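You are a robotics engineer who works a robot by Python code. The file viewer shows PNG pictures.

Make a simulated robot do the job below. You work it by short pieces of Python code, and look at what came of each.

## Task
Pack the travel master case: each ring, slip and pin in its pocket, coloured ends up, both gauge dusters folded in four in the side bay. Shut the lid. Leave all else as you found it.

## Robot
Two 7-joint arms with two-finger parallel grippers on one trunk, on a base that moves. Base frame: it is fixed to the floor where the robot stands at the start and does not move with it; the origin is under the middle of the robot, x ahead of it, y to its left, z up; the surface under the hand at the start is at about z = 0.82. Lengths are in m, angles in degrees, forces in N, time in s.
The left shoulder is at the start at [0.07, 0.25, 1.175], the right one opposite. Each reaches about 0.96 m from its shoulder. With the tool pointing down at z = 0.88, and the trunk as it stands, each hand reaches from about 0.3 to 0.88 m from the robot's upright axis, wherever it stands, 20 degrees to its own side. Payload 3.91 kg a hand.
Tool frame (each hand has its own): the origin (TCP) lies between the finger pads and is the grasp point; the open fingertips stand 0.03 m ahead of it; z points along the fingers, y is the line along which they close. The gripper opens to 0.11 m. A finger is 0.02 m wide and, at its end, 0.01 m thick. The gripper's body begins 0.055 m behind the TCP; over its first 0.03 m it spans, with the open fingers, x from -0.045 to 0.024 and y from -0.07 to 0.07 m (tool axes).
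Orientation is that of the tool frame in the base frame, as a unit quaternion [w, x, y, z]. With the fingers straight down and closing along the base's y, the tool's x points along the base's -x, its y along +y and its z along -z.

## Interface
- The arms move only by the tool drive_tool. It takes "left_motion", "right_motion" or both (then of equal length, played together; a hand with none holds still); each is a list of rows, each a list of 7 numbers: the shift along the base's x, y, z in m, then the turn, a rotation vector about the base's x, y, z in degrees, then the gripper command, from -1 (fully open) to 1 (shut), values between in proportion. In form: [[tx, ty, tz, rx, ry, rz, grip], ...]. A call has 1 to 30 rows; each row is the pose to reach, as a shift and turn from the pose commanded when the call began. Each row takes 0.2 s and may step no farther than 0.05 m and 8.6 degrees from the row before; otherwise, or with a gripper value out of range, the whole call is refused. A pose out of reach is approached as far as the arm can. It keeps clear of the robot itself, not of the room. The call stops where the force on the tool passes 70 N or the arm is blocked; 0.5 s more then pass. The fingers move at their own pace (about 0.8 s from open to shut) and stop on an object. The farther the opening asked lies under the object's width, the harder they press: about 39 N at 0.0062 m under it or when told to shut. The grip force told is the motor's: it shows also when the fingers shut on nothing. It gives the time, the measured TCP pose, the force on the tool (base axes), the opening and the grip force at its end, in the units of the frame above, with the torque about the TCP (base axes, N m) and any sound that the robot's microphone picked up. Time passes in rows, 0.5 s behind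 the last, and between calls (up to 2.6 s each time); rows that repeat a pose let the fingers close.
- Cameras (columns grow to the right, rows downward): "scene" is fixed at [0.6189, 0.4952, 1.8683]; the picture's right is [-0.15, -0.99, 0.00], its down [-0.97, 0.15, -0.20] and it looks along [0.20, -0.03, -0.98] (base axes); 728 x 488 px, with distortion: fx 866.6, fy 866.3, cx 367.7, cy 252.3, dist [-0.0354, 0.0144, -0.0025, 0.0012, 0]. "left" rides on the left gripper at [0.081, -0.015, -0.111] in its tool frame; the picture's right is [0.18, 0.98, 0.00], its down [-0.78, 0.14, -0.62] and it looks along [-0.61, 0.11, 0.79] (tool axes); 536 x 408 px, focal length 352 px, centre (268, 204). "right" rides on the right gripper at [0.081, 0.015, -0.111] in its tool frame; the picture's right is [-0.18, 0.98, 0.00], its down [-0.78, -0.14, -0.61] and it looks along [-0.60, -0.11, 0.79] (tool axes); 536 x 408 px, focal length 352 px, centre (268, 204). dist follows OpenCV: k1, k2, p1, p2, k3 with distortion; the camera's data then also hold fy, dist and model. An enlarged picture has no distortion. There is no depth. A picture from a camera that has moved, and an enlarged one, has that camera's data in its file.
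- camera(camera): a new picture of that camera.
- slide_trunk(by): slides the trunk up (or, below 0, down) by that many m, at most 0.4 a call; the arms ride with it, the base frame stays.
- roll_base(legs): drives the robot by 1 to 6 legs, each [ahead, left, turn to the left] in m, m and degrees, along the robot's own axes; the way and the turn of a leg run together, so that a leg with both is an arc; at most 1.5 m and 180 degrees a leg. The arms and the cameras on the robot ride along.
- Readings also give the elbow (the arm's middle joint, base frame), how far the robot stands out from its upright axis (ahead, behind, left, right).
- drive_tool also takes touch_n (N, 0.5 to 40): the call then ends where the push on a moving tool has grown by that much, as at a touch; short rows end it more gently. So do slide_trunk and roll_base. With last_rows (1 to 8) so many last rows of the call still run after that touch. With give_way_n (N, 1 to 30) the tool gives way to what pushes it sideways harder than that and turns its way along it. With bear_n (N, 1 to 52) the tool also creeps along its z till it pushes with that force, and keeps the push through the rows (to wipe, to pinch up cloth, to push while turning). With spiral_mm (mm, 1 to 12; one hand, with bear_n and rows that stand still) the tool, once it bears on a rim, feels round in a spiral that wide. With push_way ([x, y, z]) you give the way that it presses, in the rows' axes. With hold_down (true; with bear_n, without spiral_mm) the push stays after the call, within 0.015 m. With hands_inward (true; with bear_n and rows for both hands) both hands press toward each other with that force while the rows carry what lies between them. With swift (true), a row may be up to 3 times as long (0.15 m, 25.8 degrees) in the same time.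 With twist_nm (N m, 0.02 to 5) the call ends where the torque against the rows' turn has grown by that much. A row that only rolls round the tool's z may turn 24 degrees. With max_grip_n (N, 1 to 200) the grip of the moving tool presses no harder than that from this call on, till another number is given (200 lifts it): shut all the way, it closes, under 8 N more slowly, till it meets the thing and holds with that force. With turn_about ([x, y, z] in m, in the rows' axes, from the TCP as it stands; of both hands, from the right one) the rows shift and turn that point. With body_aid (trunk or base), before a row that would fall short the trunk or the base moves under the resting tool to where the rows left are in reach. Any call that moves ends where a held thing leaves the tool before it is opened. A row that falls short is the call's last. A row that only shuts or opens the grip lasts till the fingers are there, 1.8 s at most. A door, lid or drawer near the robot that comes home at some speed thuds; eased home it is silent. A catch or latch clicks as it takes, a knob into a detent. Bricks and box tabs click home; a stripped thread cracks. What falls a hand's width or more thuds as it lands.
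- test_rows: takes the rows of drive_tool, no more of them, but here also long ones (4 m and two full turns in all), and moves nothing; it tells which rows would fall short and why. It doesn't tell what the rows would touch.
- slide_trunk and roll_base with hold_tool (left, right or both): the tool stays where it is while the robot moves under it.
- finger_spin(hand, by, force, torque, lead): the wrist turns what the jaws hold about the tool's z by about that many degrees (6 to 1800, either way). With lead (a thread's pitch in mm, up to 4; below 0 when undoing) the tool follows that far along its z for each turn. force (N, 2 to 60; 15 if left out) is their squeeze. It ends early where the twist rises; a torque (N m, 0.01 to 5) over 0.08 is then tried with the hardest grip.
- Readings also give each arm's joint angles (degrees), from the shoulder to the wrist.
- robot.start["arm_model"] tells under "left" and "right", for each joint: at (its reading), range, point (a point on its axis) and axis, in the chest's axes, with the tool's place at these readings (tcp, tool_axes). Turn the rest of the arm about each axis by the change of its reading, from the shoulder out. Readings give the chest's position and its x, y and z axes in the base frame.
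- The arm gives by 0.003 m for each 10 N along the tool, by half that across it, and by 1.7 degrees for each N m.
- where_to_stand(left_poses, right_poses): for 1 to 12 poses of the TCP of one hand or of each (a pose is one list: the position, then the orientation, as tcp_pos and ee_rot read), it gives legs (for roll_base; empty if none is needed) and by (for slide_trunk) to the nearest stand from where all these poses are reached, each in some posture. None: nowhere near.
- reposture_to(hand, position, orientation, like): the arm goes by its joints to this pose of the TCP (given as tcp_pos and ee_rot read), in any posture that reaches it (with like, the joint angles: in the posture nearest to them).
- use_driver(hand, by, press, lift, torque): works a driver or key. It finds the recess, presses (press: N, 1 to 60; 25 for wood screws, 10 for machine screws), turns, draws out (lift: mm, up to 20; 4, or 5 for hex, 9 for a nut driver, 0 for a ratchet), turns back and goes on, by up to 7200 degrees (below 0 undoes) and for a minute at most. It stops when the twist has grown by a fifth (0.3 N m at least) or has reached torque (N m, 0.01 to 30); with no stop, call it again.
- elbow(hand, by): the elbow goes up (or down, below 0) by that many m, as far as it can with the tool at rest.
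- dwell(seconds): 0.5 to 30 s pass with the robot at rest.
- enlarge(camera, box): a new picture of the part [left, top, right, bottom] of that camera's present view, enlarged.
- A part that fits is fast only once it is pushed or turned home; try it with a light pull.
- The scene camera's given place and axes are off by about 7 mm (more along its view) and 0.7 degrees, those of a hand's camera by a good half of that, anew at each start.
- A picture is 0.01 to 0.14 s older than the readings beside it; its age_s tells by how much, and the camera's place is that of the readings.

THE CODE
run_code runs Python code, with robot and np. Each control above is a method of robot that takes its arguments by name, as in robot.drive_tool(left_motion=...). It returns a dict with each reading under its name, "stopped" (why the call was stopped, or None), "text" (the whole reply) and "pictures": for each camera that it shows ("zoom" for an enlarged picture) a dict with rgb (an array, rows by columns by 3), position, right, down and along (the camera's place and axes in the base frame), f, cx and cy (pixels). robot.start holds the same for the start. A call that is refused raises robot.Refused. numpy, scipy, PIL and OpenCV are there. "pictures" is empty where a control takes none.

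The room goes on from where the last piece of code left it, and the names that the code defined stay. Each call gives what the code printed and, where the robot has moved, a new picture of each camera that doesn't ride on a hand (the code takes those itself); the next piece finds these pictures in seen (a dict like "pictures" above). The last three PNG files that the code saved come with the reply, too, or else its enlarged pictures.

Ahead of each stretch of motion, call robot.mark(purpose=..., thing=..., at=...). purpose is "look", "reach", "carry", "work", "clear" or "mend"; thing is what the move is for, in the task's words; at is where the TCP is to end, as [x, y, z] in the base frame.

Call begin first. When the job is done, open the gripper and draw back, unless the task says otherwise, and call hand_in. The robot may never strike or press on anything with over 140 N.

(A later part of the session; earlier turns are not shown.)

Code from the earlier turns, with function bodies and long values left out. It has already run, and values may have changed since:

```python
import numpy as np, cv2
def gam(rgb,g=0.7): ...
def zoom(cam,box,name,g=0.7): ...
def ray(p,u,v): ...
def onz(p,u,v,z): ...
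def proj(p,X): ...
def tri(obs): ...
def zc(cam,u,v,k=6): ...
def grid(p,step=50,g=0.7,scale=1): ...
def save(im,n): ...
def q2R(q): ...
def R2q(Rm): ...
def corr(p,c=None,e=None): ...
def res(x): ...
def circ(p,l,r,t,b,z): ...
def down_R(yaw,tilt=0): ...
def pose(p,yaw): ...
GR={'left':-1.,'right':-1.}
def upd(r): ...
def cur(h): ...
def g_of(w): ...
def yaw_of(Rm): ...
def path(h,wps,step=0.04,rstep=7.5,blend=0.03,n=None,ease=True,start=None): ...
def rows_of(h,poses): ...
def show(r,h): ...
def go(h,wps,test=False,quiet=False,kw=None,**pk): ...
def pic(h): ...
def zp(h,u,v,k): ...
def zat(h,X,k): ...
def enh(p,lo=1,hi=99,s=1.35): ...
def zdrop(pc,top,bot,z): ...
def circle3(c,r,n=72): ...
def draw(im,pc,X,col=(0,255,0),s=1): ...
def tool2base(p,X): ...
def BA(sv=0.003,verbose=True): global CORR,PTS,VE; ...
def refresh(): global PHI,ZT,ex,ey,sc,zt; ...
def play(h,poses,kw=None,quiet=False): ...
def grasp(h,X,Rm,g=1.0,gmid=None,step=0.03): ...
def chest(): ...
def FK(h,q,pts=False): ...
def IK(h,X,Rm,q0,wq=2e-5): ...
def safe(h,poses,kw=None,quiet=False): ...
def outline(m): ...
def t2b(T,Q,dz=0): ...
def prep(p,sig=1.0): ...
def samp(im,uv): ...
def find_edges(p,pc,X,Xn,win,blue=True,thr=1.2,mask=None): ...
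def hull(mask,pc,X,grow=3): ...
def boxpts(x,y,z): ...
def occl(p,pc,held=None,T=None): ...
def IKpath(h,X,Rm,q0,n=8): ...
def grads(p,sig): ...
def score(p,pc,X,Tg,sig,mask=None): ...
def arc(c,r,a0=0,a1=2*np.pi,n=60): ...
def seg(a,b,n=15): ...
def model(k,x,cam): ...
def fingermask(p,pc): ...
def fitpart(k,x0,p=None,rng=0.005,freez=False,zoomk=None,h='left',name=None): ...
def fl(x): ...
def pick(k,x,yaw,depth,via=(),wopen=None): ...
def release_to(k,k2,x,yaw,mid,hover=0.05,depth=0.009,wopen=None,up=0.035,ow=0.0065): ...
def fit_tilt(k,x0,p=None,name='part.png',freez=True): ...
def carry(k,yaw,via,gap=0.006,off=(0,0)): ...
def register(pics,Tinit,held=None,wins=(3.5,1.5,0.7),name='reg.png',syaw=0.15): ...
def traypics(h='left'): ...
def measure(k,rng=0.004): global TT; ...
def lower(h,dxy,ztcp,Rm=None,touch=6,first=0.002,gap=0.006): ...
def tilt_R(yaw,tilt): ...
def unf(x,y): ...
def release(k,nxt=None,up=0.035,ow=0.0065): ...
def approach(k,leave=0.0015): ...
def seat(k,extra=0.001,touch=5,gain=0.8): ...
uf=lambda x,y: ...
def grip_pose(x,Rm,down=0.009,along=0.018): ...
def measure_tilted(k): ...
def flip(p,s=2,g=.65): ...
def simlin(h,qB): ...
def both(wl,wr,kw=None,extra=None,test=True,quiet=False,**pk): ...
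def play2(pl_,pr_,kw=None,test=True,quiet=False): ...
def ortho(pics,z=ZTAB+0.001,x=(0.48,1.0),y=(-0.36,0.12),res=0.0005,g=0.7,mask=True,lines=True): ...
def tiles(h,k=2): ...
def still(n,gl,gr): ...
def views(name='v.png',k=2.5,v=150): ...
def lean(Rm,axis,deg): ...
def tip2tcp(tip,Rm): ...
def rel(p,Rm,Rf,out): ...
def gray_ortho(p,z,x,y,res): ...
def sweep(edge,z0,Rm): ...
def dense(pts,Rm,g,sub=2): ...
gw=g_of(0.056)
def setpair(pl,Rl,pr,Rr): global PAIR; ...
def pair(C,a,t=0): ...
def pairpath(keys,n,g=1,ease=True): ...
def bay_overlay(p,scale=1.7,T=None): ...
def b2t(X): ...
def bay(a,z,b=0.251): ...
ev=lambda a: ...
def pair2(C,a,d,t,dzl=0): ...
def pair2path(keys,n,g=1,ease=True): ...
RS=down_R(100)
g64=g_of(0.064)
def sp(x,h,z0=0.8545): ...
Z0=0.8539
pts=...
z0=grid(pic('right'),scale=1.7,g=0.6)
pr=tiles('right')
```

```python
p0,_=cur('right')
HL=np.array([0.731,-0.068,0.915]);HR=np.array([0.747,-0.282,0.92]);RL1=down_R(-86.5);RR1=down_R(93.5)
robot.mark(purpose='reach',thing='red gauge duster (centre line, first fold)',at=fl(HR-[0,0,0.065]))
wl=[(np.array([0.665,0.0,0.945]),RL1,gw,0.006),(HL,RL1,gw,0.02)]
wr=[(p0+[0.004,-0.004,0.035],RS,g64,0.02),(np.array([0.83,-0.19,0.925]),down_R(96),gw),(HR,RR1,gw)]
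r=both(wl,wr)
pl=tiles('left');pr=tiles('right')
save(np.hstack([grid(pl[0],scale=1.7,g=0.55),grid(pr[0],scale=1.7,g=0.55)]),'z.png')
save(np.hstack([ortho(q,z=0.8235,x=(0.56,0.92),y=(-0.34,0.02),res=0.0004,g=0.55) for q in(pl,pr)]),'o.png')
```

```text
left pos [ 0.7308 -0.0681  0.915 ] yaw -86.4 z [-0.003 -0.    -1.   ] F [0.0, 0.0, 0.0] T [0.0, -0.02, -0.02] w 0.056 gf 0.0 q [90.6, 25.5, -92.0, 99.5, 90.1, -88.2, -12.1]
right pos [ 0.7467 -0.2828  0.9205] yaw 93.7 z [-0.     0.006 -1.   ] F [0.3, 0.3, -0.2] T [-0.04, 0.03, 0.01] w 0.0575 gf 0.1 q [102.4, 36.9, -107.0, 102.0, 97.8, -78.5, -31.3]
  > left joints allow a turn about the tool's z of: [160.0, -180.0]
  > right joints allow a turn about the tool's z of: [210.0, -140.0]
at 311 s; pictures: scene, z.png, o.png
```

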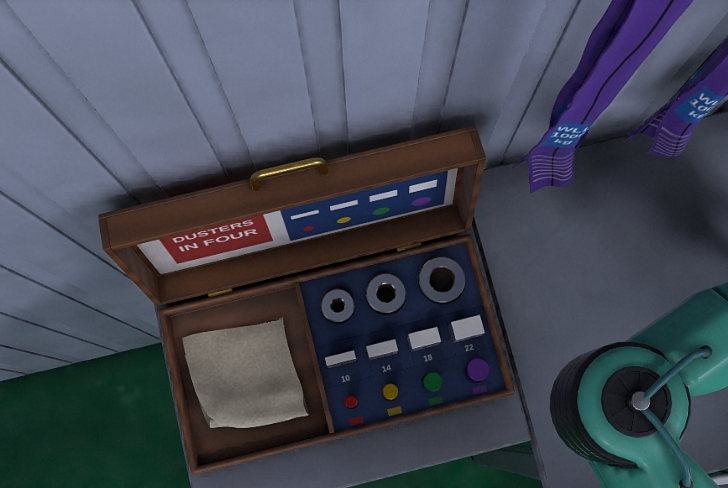

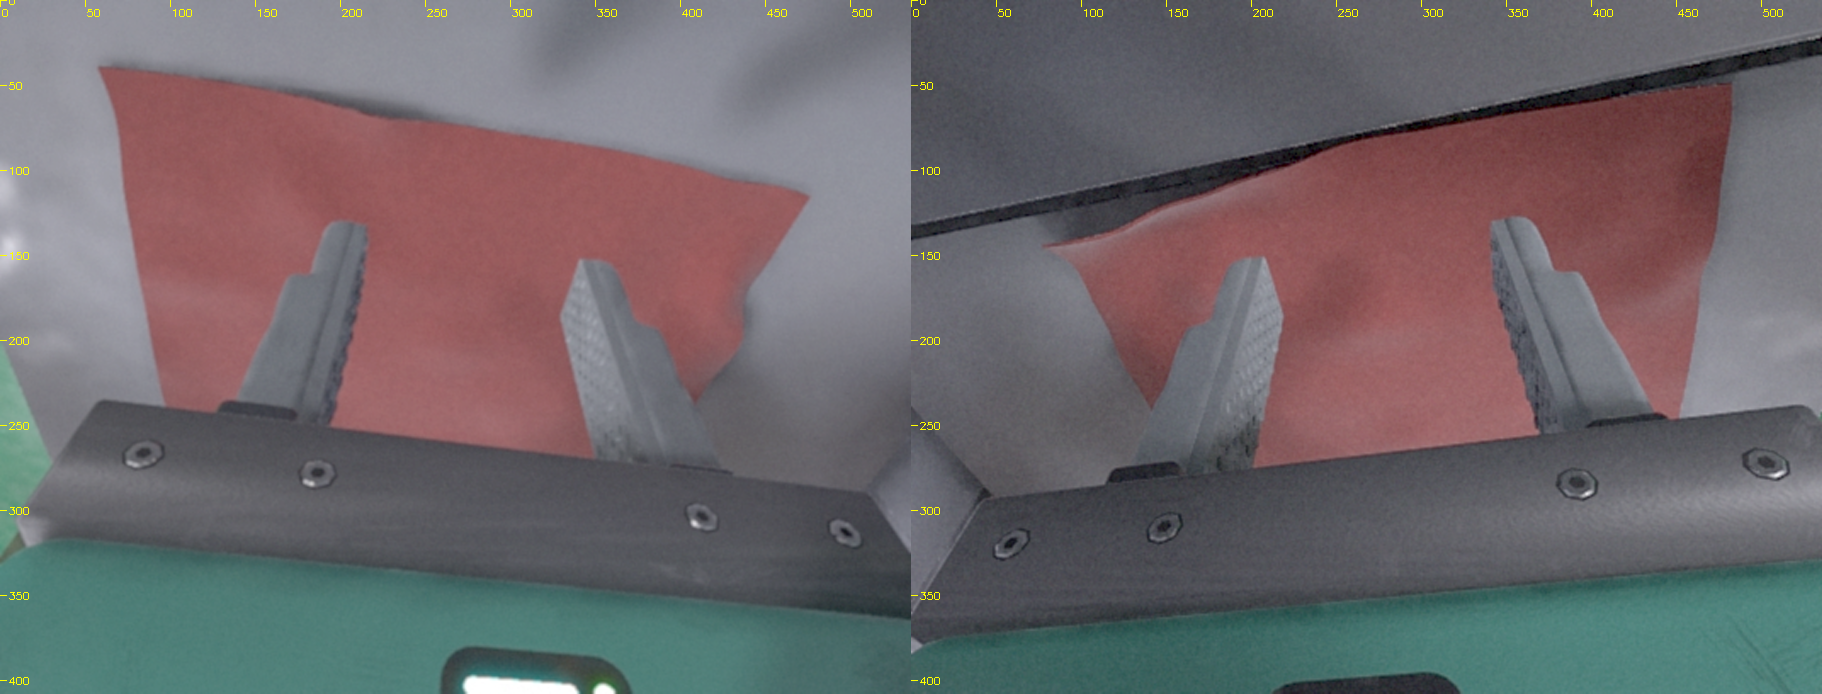

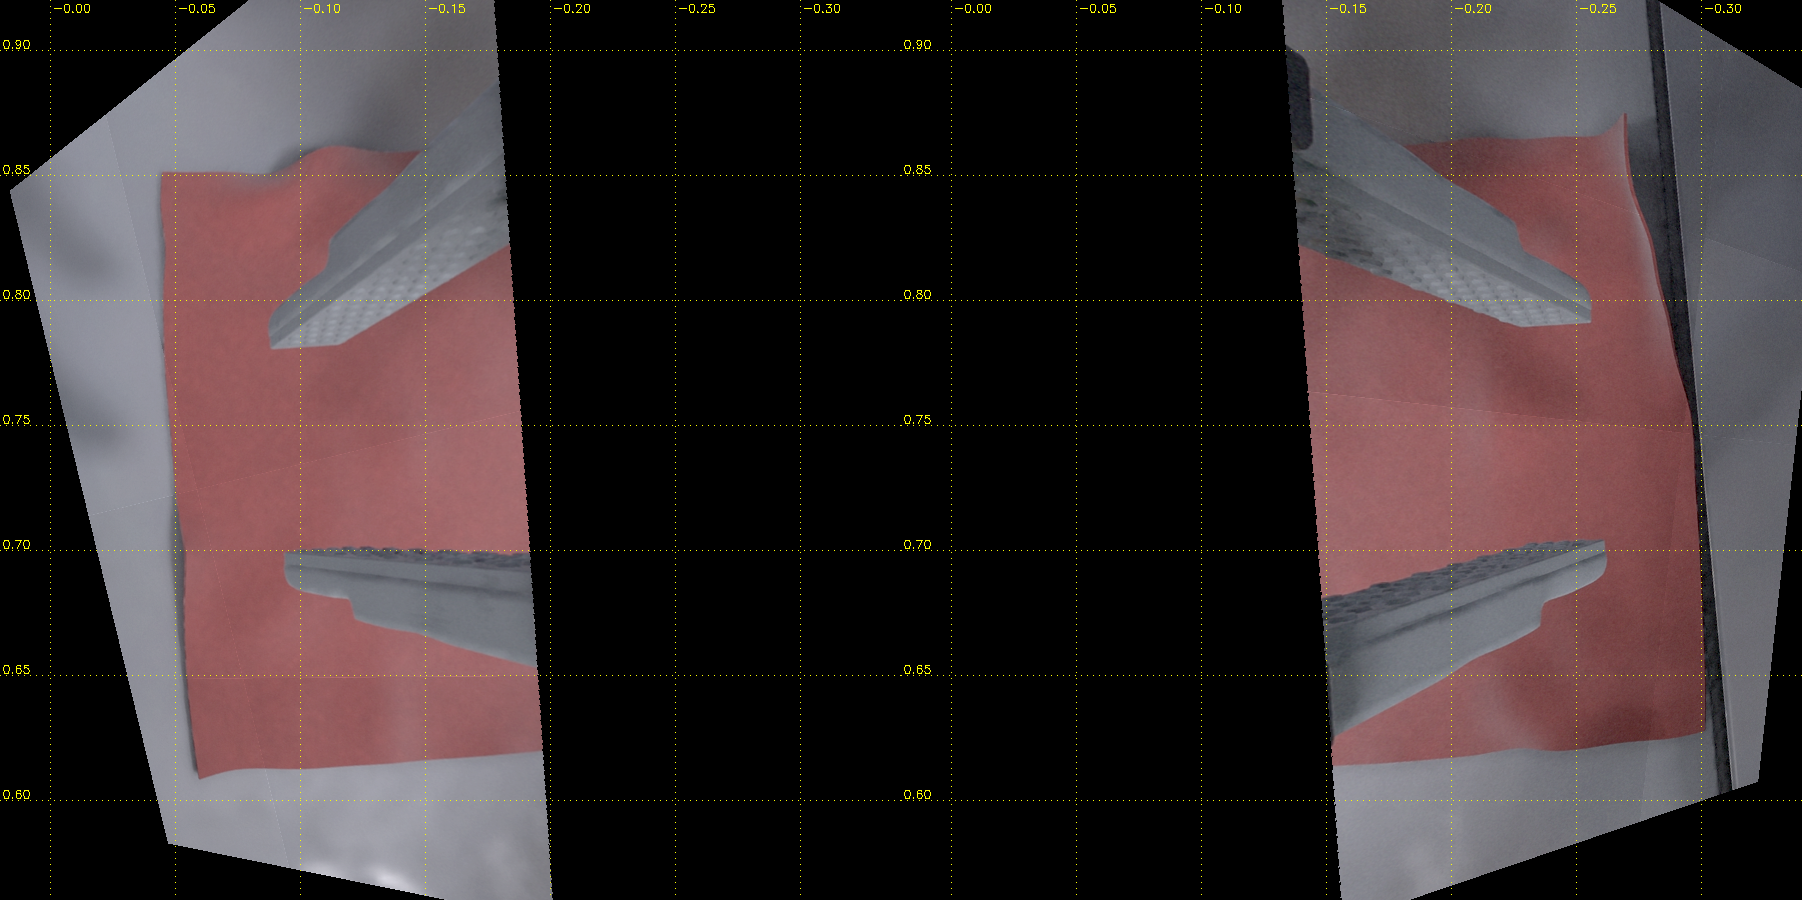

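```python
PL=np.array([0.7315,-0.0655,0.856]);PR=np.array([0.7455,-0.280,0.8575])
robot.mark(purpose='reach',thing='red gauge duster (centre line, first fold)',at=fl(PR))
r=both([(PL,RL1,gw)],[(PR,RR1,gw)],step=0.022)
robot.mark(purpose='work',thing='red gauge duster (pinch the centre line)',at=fl(PR-[0,0,0.003]))
a,b=still(3,gw,gw);a2,b2=still(2,1,1)
r=play2(a+a2,b+b2,kw=dict(bear_n=8),test=False)
views()
```

```text
left pos [ 0.7307 -0.0657  0.8564] yaw -86.4 z [ 0.003  0.    -1.   ] F [-0.2, 0.0, 0.3] T [-0.01, -0.05, -0.01] w 0.056 gf 0.1 q [86.7, 25.6, -95.7, 99.0, 85.5, -83.3, -12.2]
right pos [ 0.7457 -0.2799  0.8576] yaw 93.7 z [-0.003 -0.006 -1.   ] F [-0.4, 0.5, 0.0] T [-0.08, -0.05, 0.0] w 0.0575 gf 0.0 q [97.8, 35.4, -110.2, 101.1, 93.2, -73.7, -29.9]
  > left joints allow a turn about the tool's z of: [160.0, -180.0]
  > right joints allow a turn about the tool's z of: [200.0, -140.0]
left pos [ 0.7309 -0.066   0.8526] yaw -86.6 z [ 0.007 -0.001 -1.   ] F [0.1, 0.5, 8.2] T [0.03, -0.02, 0.0] w 0.0024 gf 34.2 q [86.1, 25.4, -95.6, 98.6, 84.9, -83.2, -12.5]
right pos [ 0.7461 -0.2791  0.8535] yaw 93.4 z [ 0.001 -0.001 -1.   ] F [0.0, 1.4, 8.0] T [-0.05, -0.05, 0.0] w 0.0034 gf 12.2 q [97.0, 35.3, -109.9, 100.8, 92.6, -73.4, -29.7]
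  > left joints allow a turn about the tool's z of: [160.0, -180.0]
  > right joints allow a turn about the tool's z of: [200.0, -140.0]
at 318 s; pictures: scene, v.png
```

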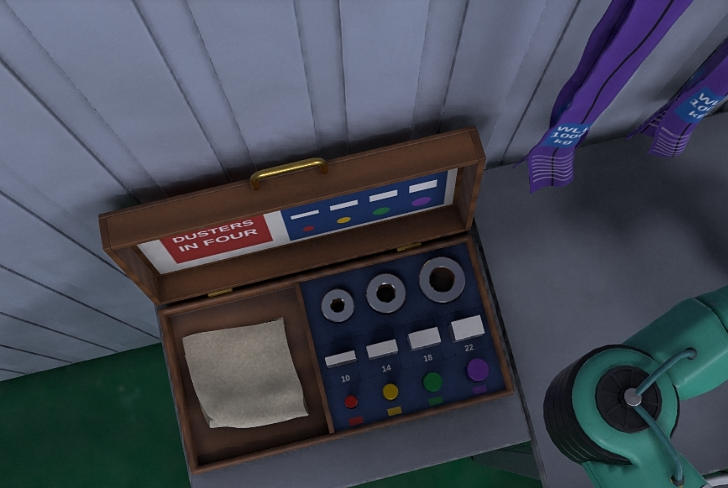

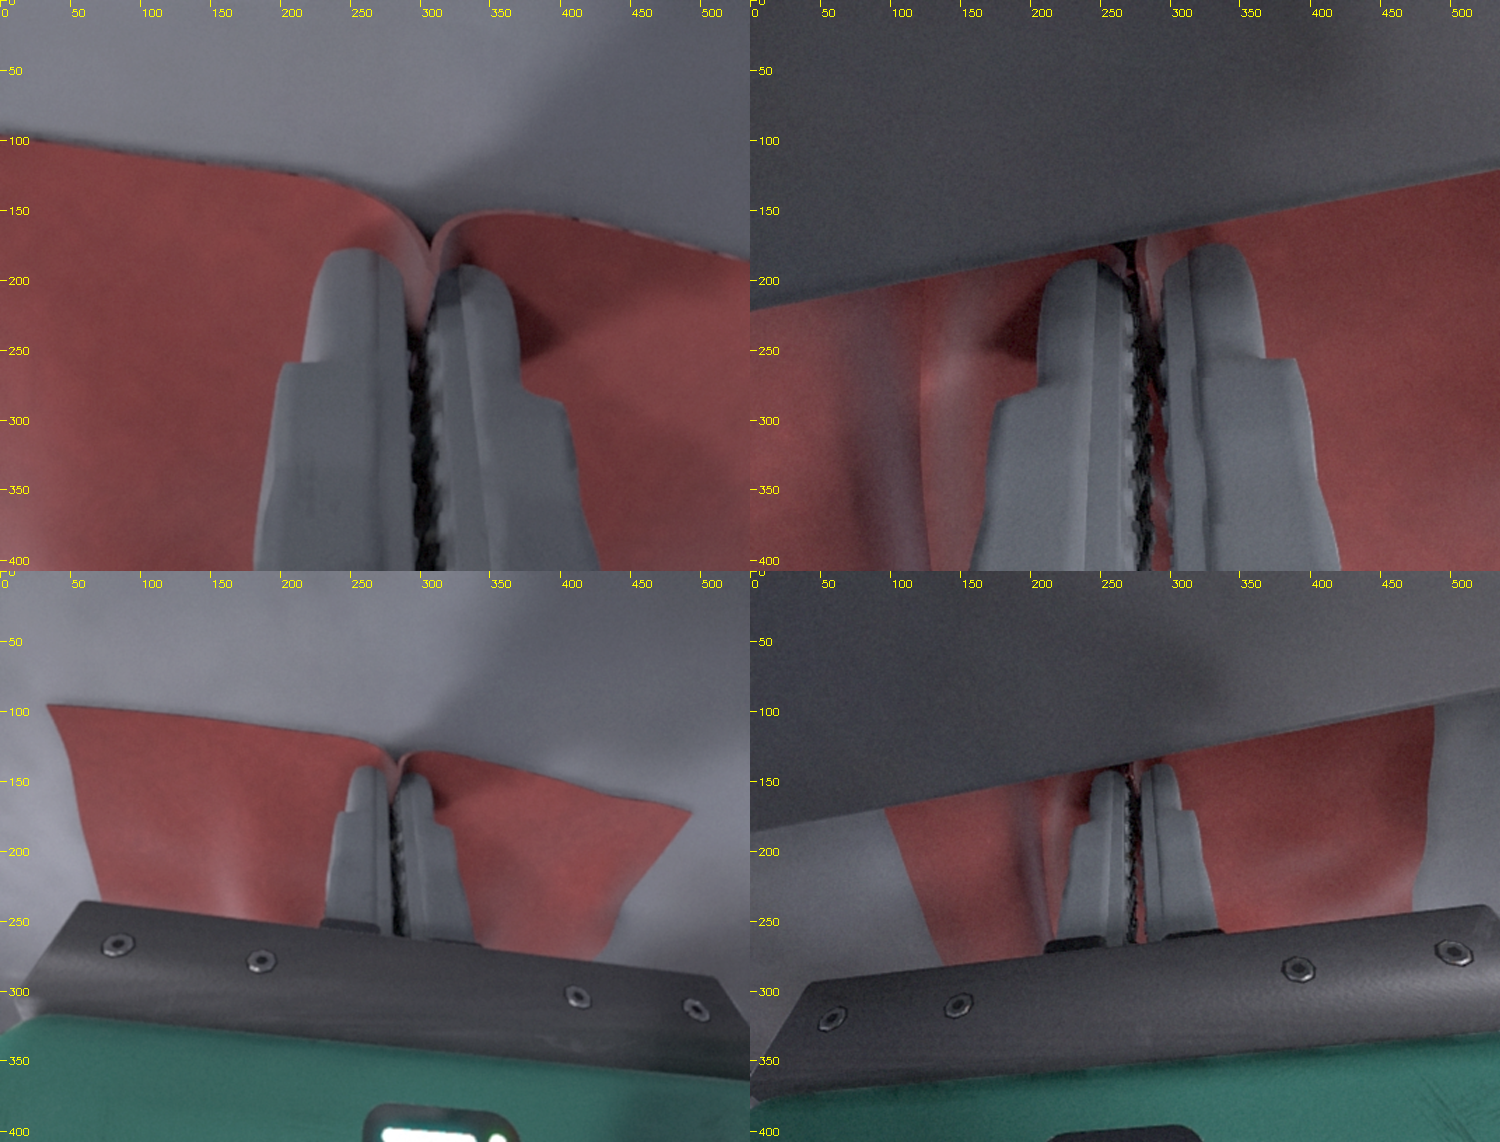

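```python
pl_,_=cur('left');pr_,_=cur('right');dd=np.linalg.norm((pl_-pr_)[:2]);Cm=(pl_+pr_)/2;aa=np.degrees(np.arctan2(*(pl_-pr_)[[1,0]]));print(dd,Cm,aa)
KK=[(Cm[0],Cm[1],0.823,aa,dd,0),(Cm[0],Cm[1]+0.004,0.875,aa,dd,0,1),(0.742,-0.15,0.96,94,dd+0.001,8,1.5)]
L,Rr=pair2path(KK,9)
robot.mark(purpose='work',thing='red gauge duster (lift so that it folds in two)',at=fl(Rr[-1][0]))
r=play2(L,Rr)
views(k=1.6,v=130)
```

```text
0.21364140516295058 [ 0.7385 -0.1726  0.8531] 94.0798845269913
left pos [ 0.7307 -0.0426  0.986 ] yaw -85.9 z [ 0.131  0.009 -0.991] F [-0.1, -1.1, -0.1] T [-0.04, 0.01, -0.02] w 0.0024 gf 34.1 q [96.8, 29.8, -89.3, 105.3, 89.1, -91.0, -10.1]
right pos [ 0.7454 -0.2572  0.9866] yaw 93.9 z [ 0.135  0.002 -0.991] F [0.1, 1.4, -0.3] T [0.0, 0.04, -0.01] w 0.0034 gf 12.5 q [107.9, 35.7, -103.6, 105.6, 95.7, -80.3, -25.8]
  > left joints allow a turn about the tool's z of: [160.0, -180.0]
  > right joints allow a turn about the tool's z of: [200.0, -140.0]
at 321 s; pictures: scene, v.png
```

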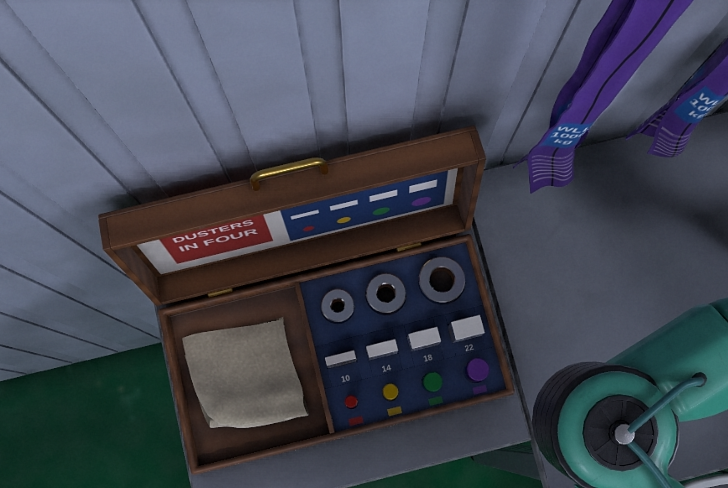

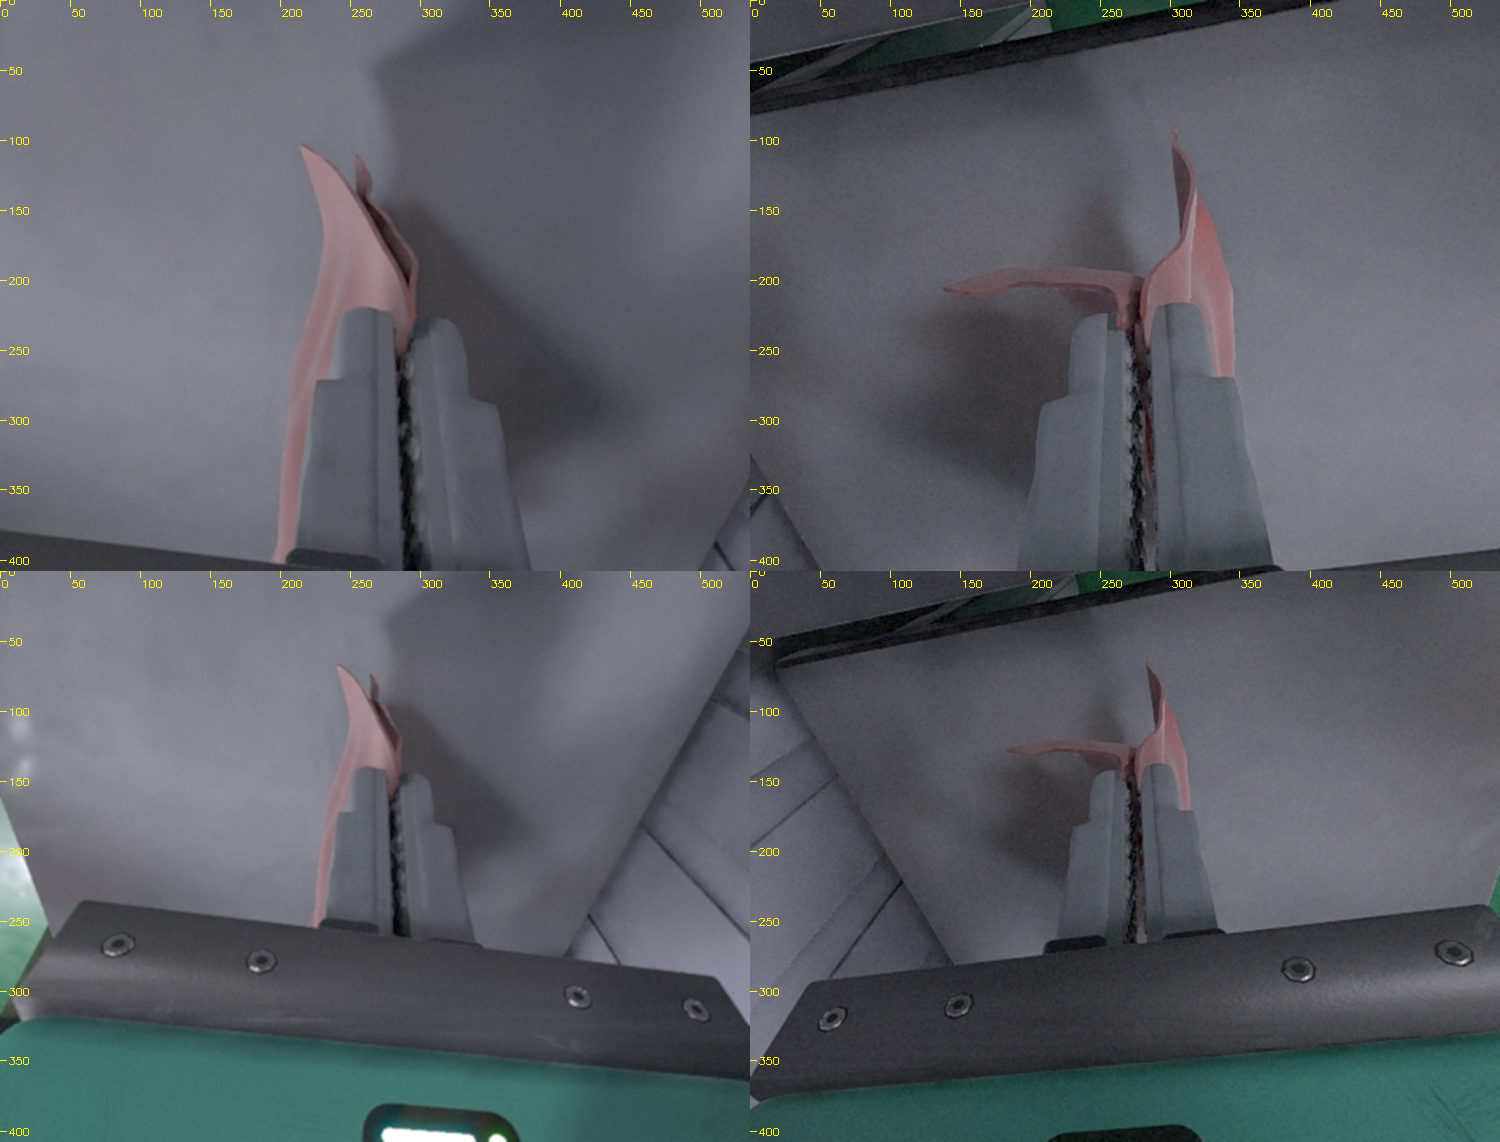

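```python
d1=dd+0.001
KK=[(0.742,-0.15,0.96,94,d1,8),(0.739,-0.149,0.918,94,d1,12,1.1),(0.70,-0.143,0.903,94,d1,19,1.1),(0.66,-0.138,0.879,94,d1,26,1.2),(0.626,-0.135,0.851,94,d1,32,1.1),(0.607,-0.135,0.838,94,d1,35,0.8)]
L,Rr=pair2path(KK,15)
robot.mark(purpose='work',thing='red gauge duster (lay the folded strip down)',at=fl(Rr[-1][0]))
r=play2(L,Rr)
pl=tiles('left');pr=tiles('right')
save(np.hstack([grid(pl[0],scale=1.7,g=0.55),grid(pr[0],scale=1.7,g=0.55)]),'z.png')
save(np.hstack([ortho(q,z=0.825,x=(0.52,0.8),y=(-0.32,0.04),res=0.0004,g=0.55) for q in(pl,pr)]),'o.png')
```

```text
left pos [ 0.5822 -0.0295  0.8624] yaw -86.4 z [ 0.572  0.044 -0.819] F [0.1, -1.4, 0.2] T [-0.03, 0.04, -0.02] w 0.0024 gf 33.6 q [87.0, 28.6, -107.9, 139.7, 42.4, -96.8, 28.2]
right pos [ 0.5968 -0.2437  0.8626] yaw 94.2 z [ 0.573  0.051 -0.818] F [0.1, 1.6, -0.2] T [-0.01, 0.04, 0.0] w 0.0034 gf 12.4 q [95.4, 36.4, -116.8, 141.4, 38.9, -81.7, 20.1]
  > left joints allow a turn about the tool's z of: [240.0, -170.0]
  > right joints allow a turn about the tool's z of: [250.0, -220.0]
at 325 s; pictures: scene, z.png, o.png
```

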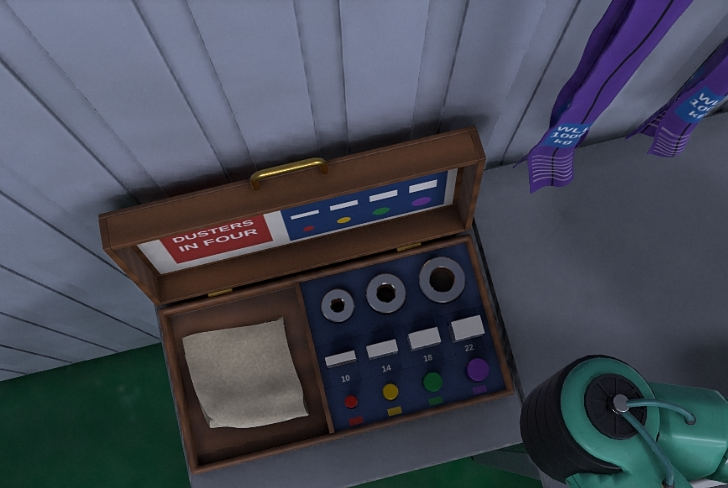

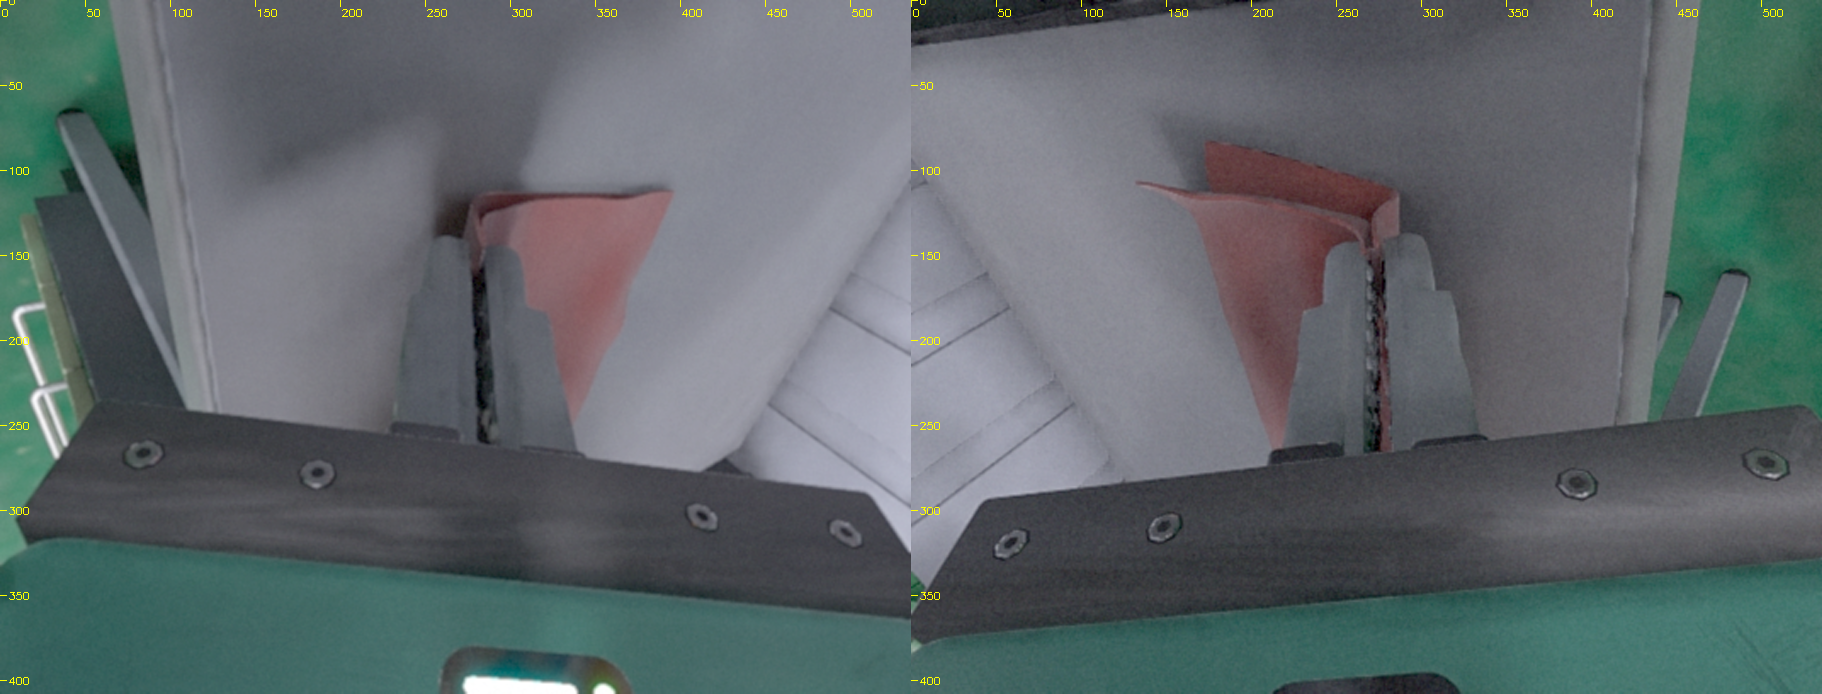

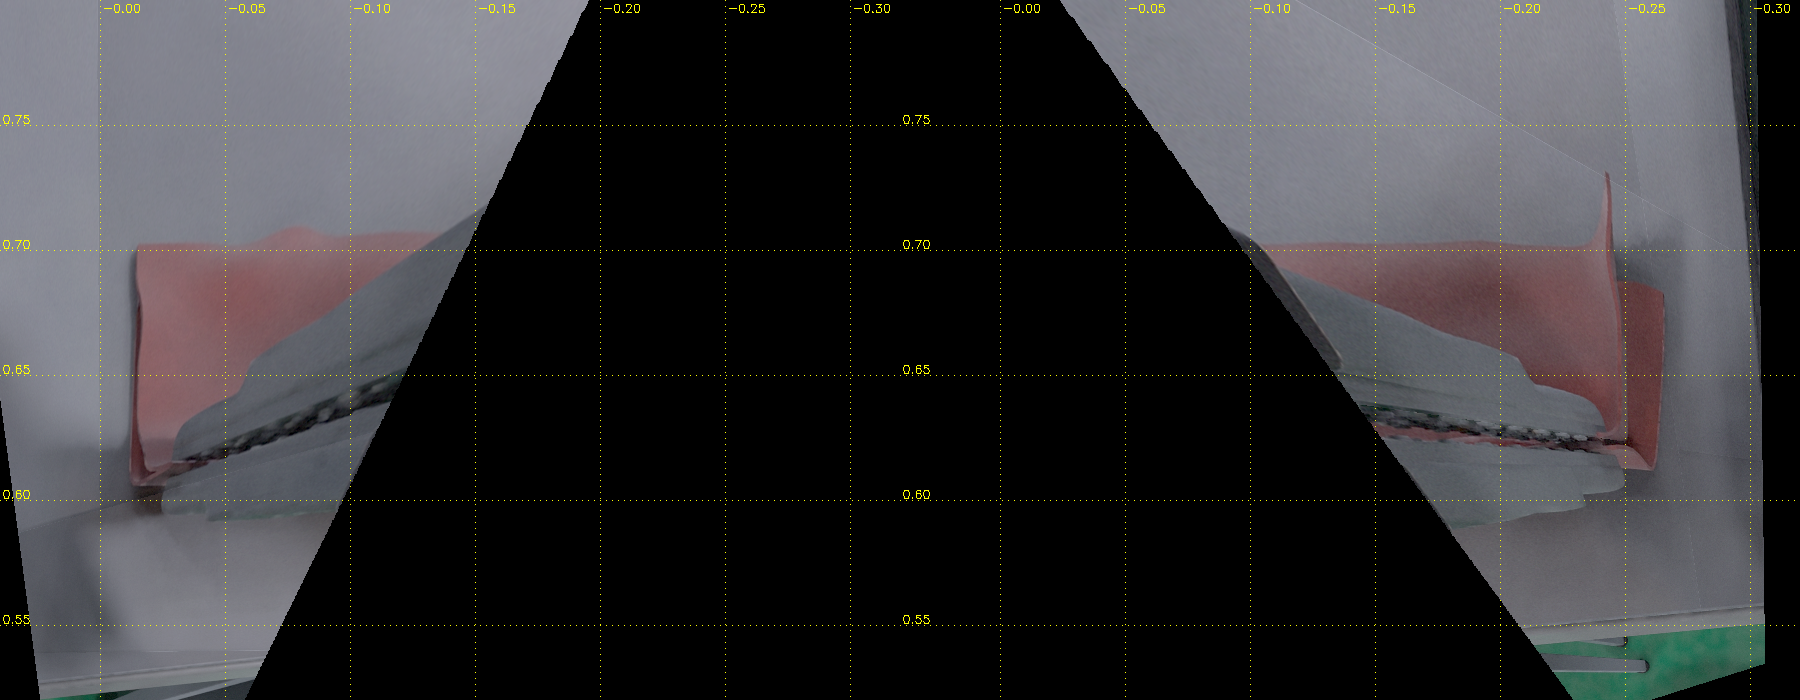

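```python
pl_,Rl_=cur('left');pr_,Rr_=cur('right');go_=g_of(0.024)
robot.mark(purpose='clear',thing='red gauge duster',at=fl(pr_+[0.02,0.01,0.08]))
a=[(pl_+[0,0,0.002],Rl_,go_),(pl_+[0,0,0.004],Rl_,go_),(pl_+[0,0,0.004]-0.004*Rl_[:,2],Rl_,go_)]
b=[(pr_+[0,0,0.002],Rr_,go_),(pr_+[0,0,0.004],Rr_,go_),(pr_+[0,0,0.004]-0.004*Rr_[:,2],Rr_,go_)]
GR['left']=GR['right']=go_
wl=[(pl_-0.02*Rl_[:,2]+[0,0,0.02],lean(Rl_,[0,1,0],6),go_,0.016),(np.array([0.635,-0.04,0.945]),down_R(-105),gw)]
wr=[(pr_-0.02*Rr_[:,2]+[0,0,0.02],lean(Rr_,[0,1,0],6),go_,0.016),(np.array([0.615,-0.245,0.945]),down_R(80),gw)]
n=max(len(path('left',wl,start=a[-1][:2])),len(path('right',wr,start=b[-1][:2])))
a+=path('left',wl,start=a[-1][:2],n=n);b+=path('right',wr,start=b[-1][:2],n=n)
r=play2(a,b)
pl=tiles('left');pr=tiles('right');SV=(pl,pr)
save(np.hstack([grid(pl[0],scale=1.7,g=0.55),grid(pr[0],scale=1.7,g=0.55)]),'z.png')
save(np.hstack([ortho(q,z=0.825,x=(0.52,0.8),y=(-0.32,0.04),res=0.0004,g=0.55) for q in(pl,pr)]),'o.png')
```

```text
left pos [ 0.6346 -0.0398  0.9459] yaw -104.6 z [ 0.005 -0.006 -1.   ] F [-0.1, 0.1, 0.0] T [-0.02, -0.03, -0.01] w 0.0564 gf 0.0 q [94.7, 33.0, -91.5, 118.6, 93.5, -88.6, -18.7]
right pos [ 0.615  -0.245   0.9447] yaw 80.1 z [ 0.001 -0.007 -1.   ] F [0.3, 0.3, -0.2] T [-0.05, 0.03, 0.0] w 0.0563 gf 0.0 q [105.3, 38.2, -103.4, 123.8, 97.7, -80.7, 3.1]
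  > left joints allow a turn about the tool's z of: [150.0, -190.0]
  > right joints allow a turn about the tool's z of: [170.0, -170.0]
at 328 s; pictures: scene, z.png, o.png
```

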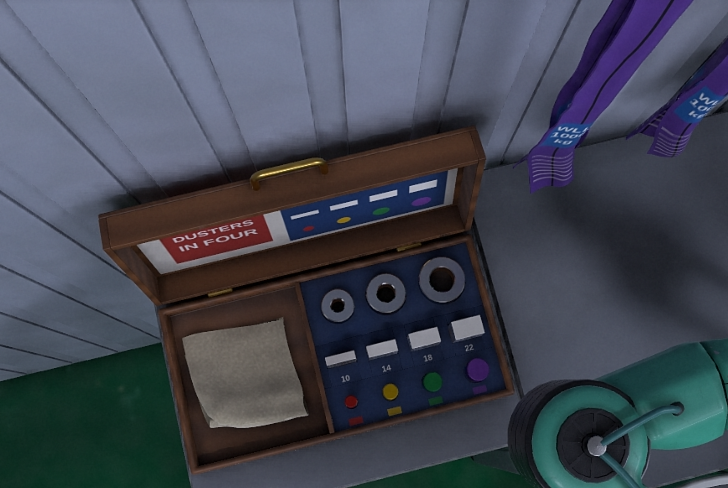

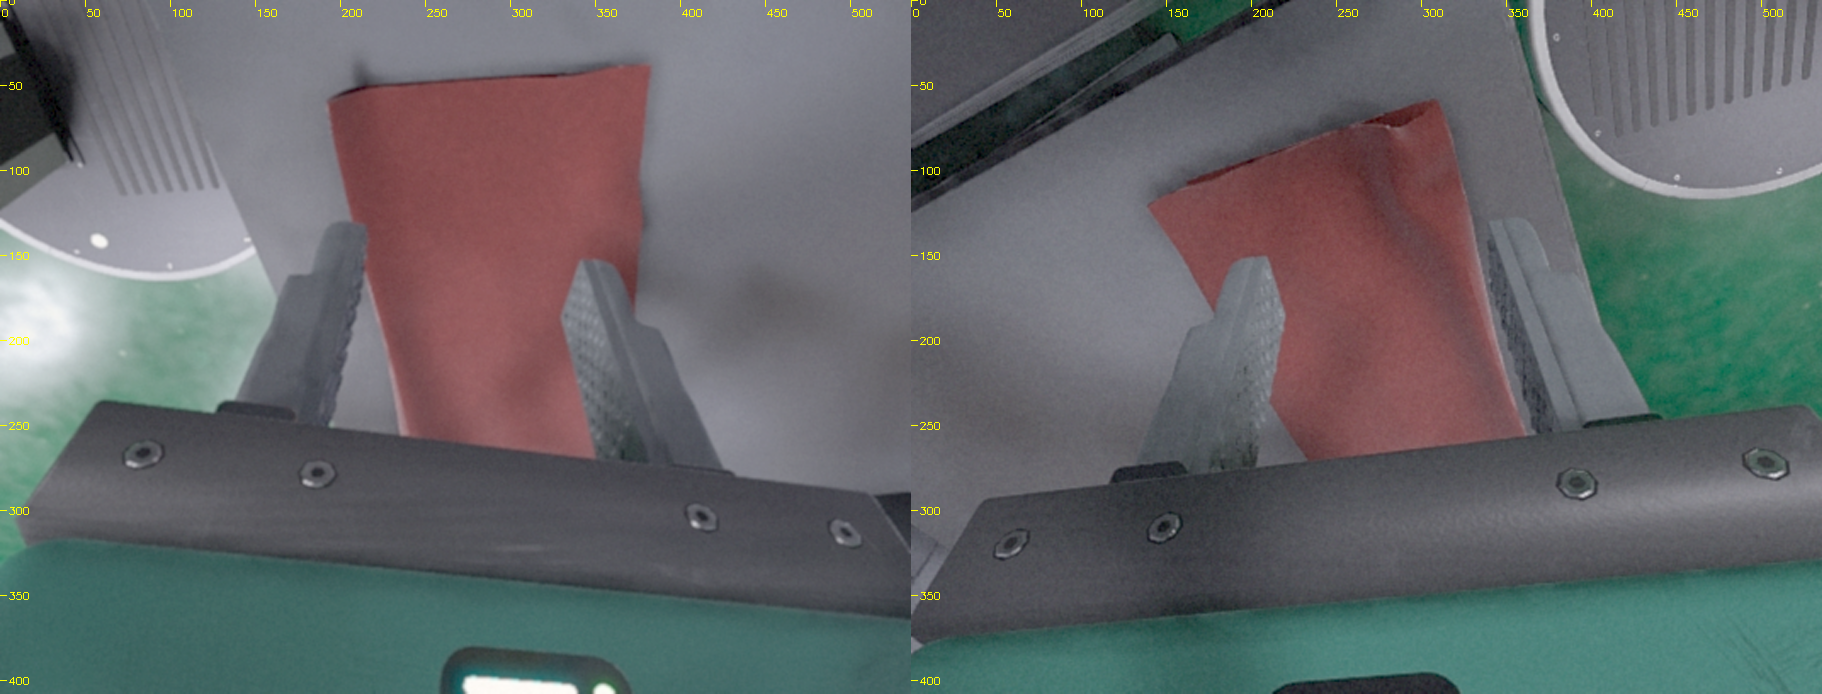

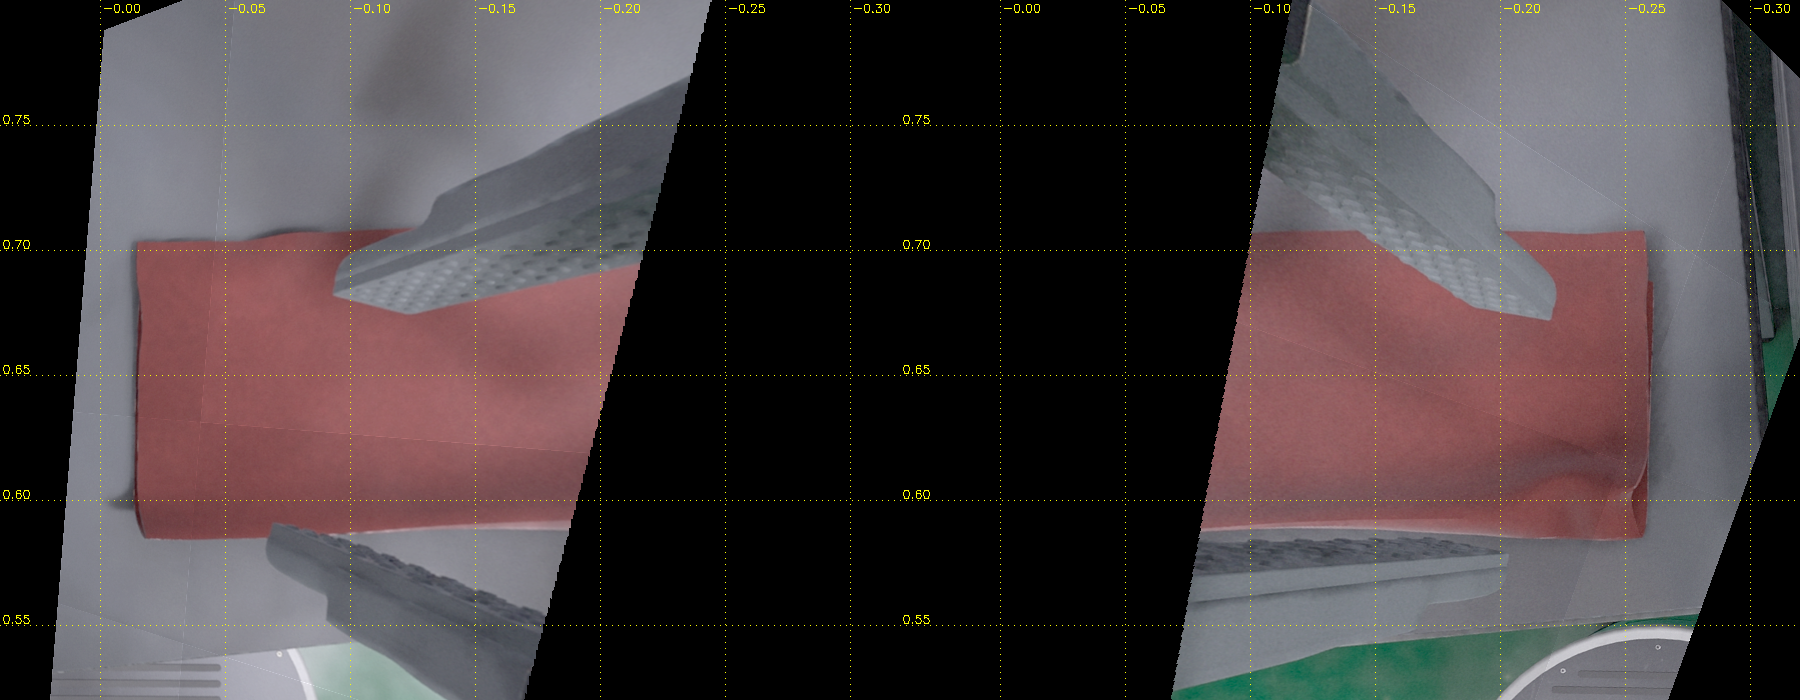

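```python
YC=0.5
RLn=tilt_R(YC-180,19);RRn=tilt_R(YC,19)
tipL=np.array([0.667,-0.1365,0.8245+0.0033]);tipR=np.array([0.6025,-0.137,0.8255+0.0033])
PL=tip2tcp(tipL,RLn);PR=tip2tcp(tipR,RRn);print(PL,PR)
wl=[(PL+[0.025,0.04,0.085],tilt_R(YC-172,15),gw),(PL+[0,0,0.035],RLn,gw)]
wr=[(PR+[-0.018,-0.045,0.075],tilt_R(YC+10,15),gw),(PR+[0,0,0.035],RRn,gw)]
a=path('left',wl);b=path('right',wr);n=max(len(a),len(b));a=path('left',wl,n=n);b=path('right',wr,n=n)
t=robot.test_rows(left_motion=rows_of('left',a+[(PL,RLn,gw)]),right_motion=rows_of('right',b+[(PR,RRn,gw)]))['text'];print(n,t)
assert t=='every row is in reach'
robot.mark(purpose='reach',thing='red gauge duster (centre line, second fold)',at=fl(PR))
r=play2(a,b)
pl=tiles('left');pr=tiles('right')
save(np.hstack([grid(pl[0],scale=1.7,g=0.55),grid(pr[0],scale=1.7,g=0.55)]),'z.png')
save(np.hstack([ortho(q,z=0.825,x=(0.52,0.8),y=(-0.32,0.04),res=0.0004,g=0.55) for q in(pl,pr)]),'o.png')
```

```text
[ 0.6768 -0.1364  0.8562] [ 0.5927 -0.1371  0.8572]
13 every row is in reach
left pos [ 0.6768 -0.1366  0.8909] yaw -179.5 z [-0.322 -0.005 -0.947] F [0.6, 0.5, 0.4] T [-0.06, 0.05, 0.02] w 0.0564 gf 0.0 q [83.9, 16.0, -88.4, 91.7, 102.2, -94.2, -102.9]
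right pos [ 0.5918 -0.1372  0.8926] yaw 0.1 z [ 0.326  0.002 -0.946] F [0.0, 0.1, 0.2] T [-0.02, 0.01, 0.0] w 0.0563 gf 0.1 q [100.6, 18.7, -107.0, 127.8, 71.1, -79.5, 111.6]
  > left joints allow a turn about the tool's z of: [70.0, -310.0]
  > right joints allow a turn about the tool's z of: [80.0, -290.0]
at 331 s; pictures: scene, z.png, o.png
```

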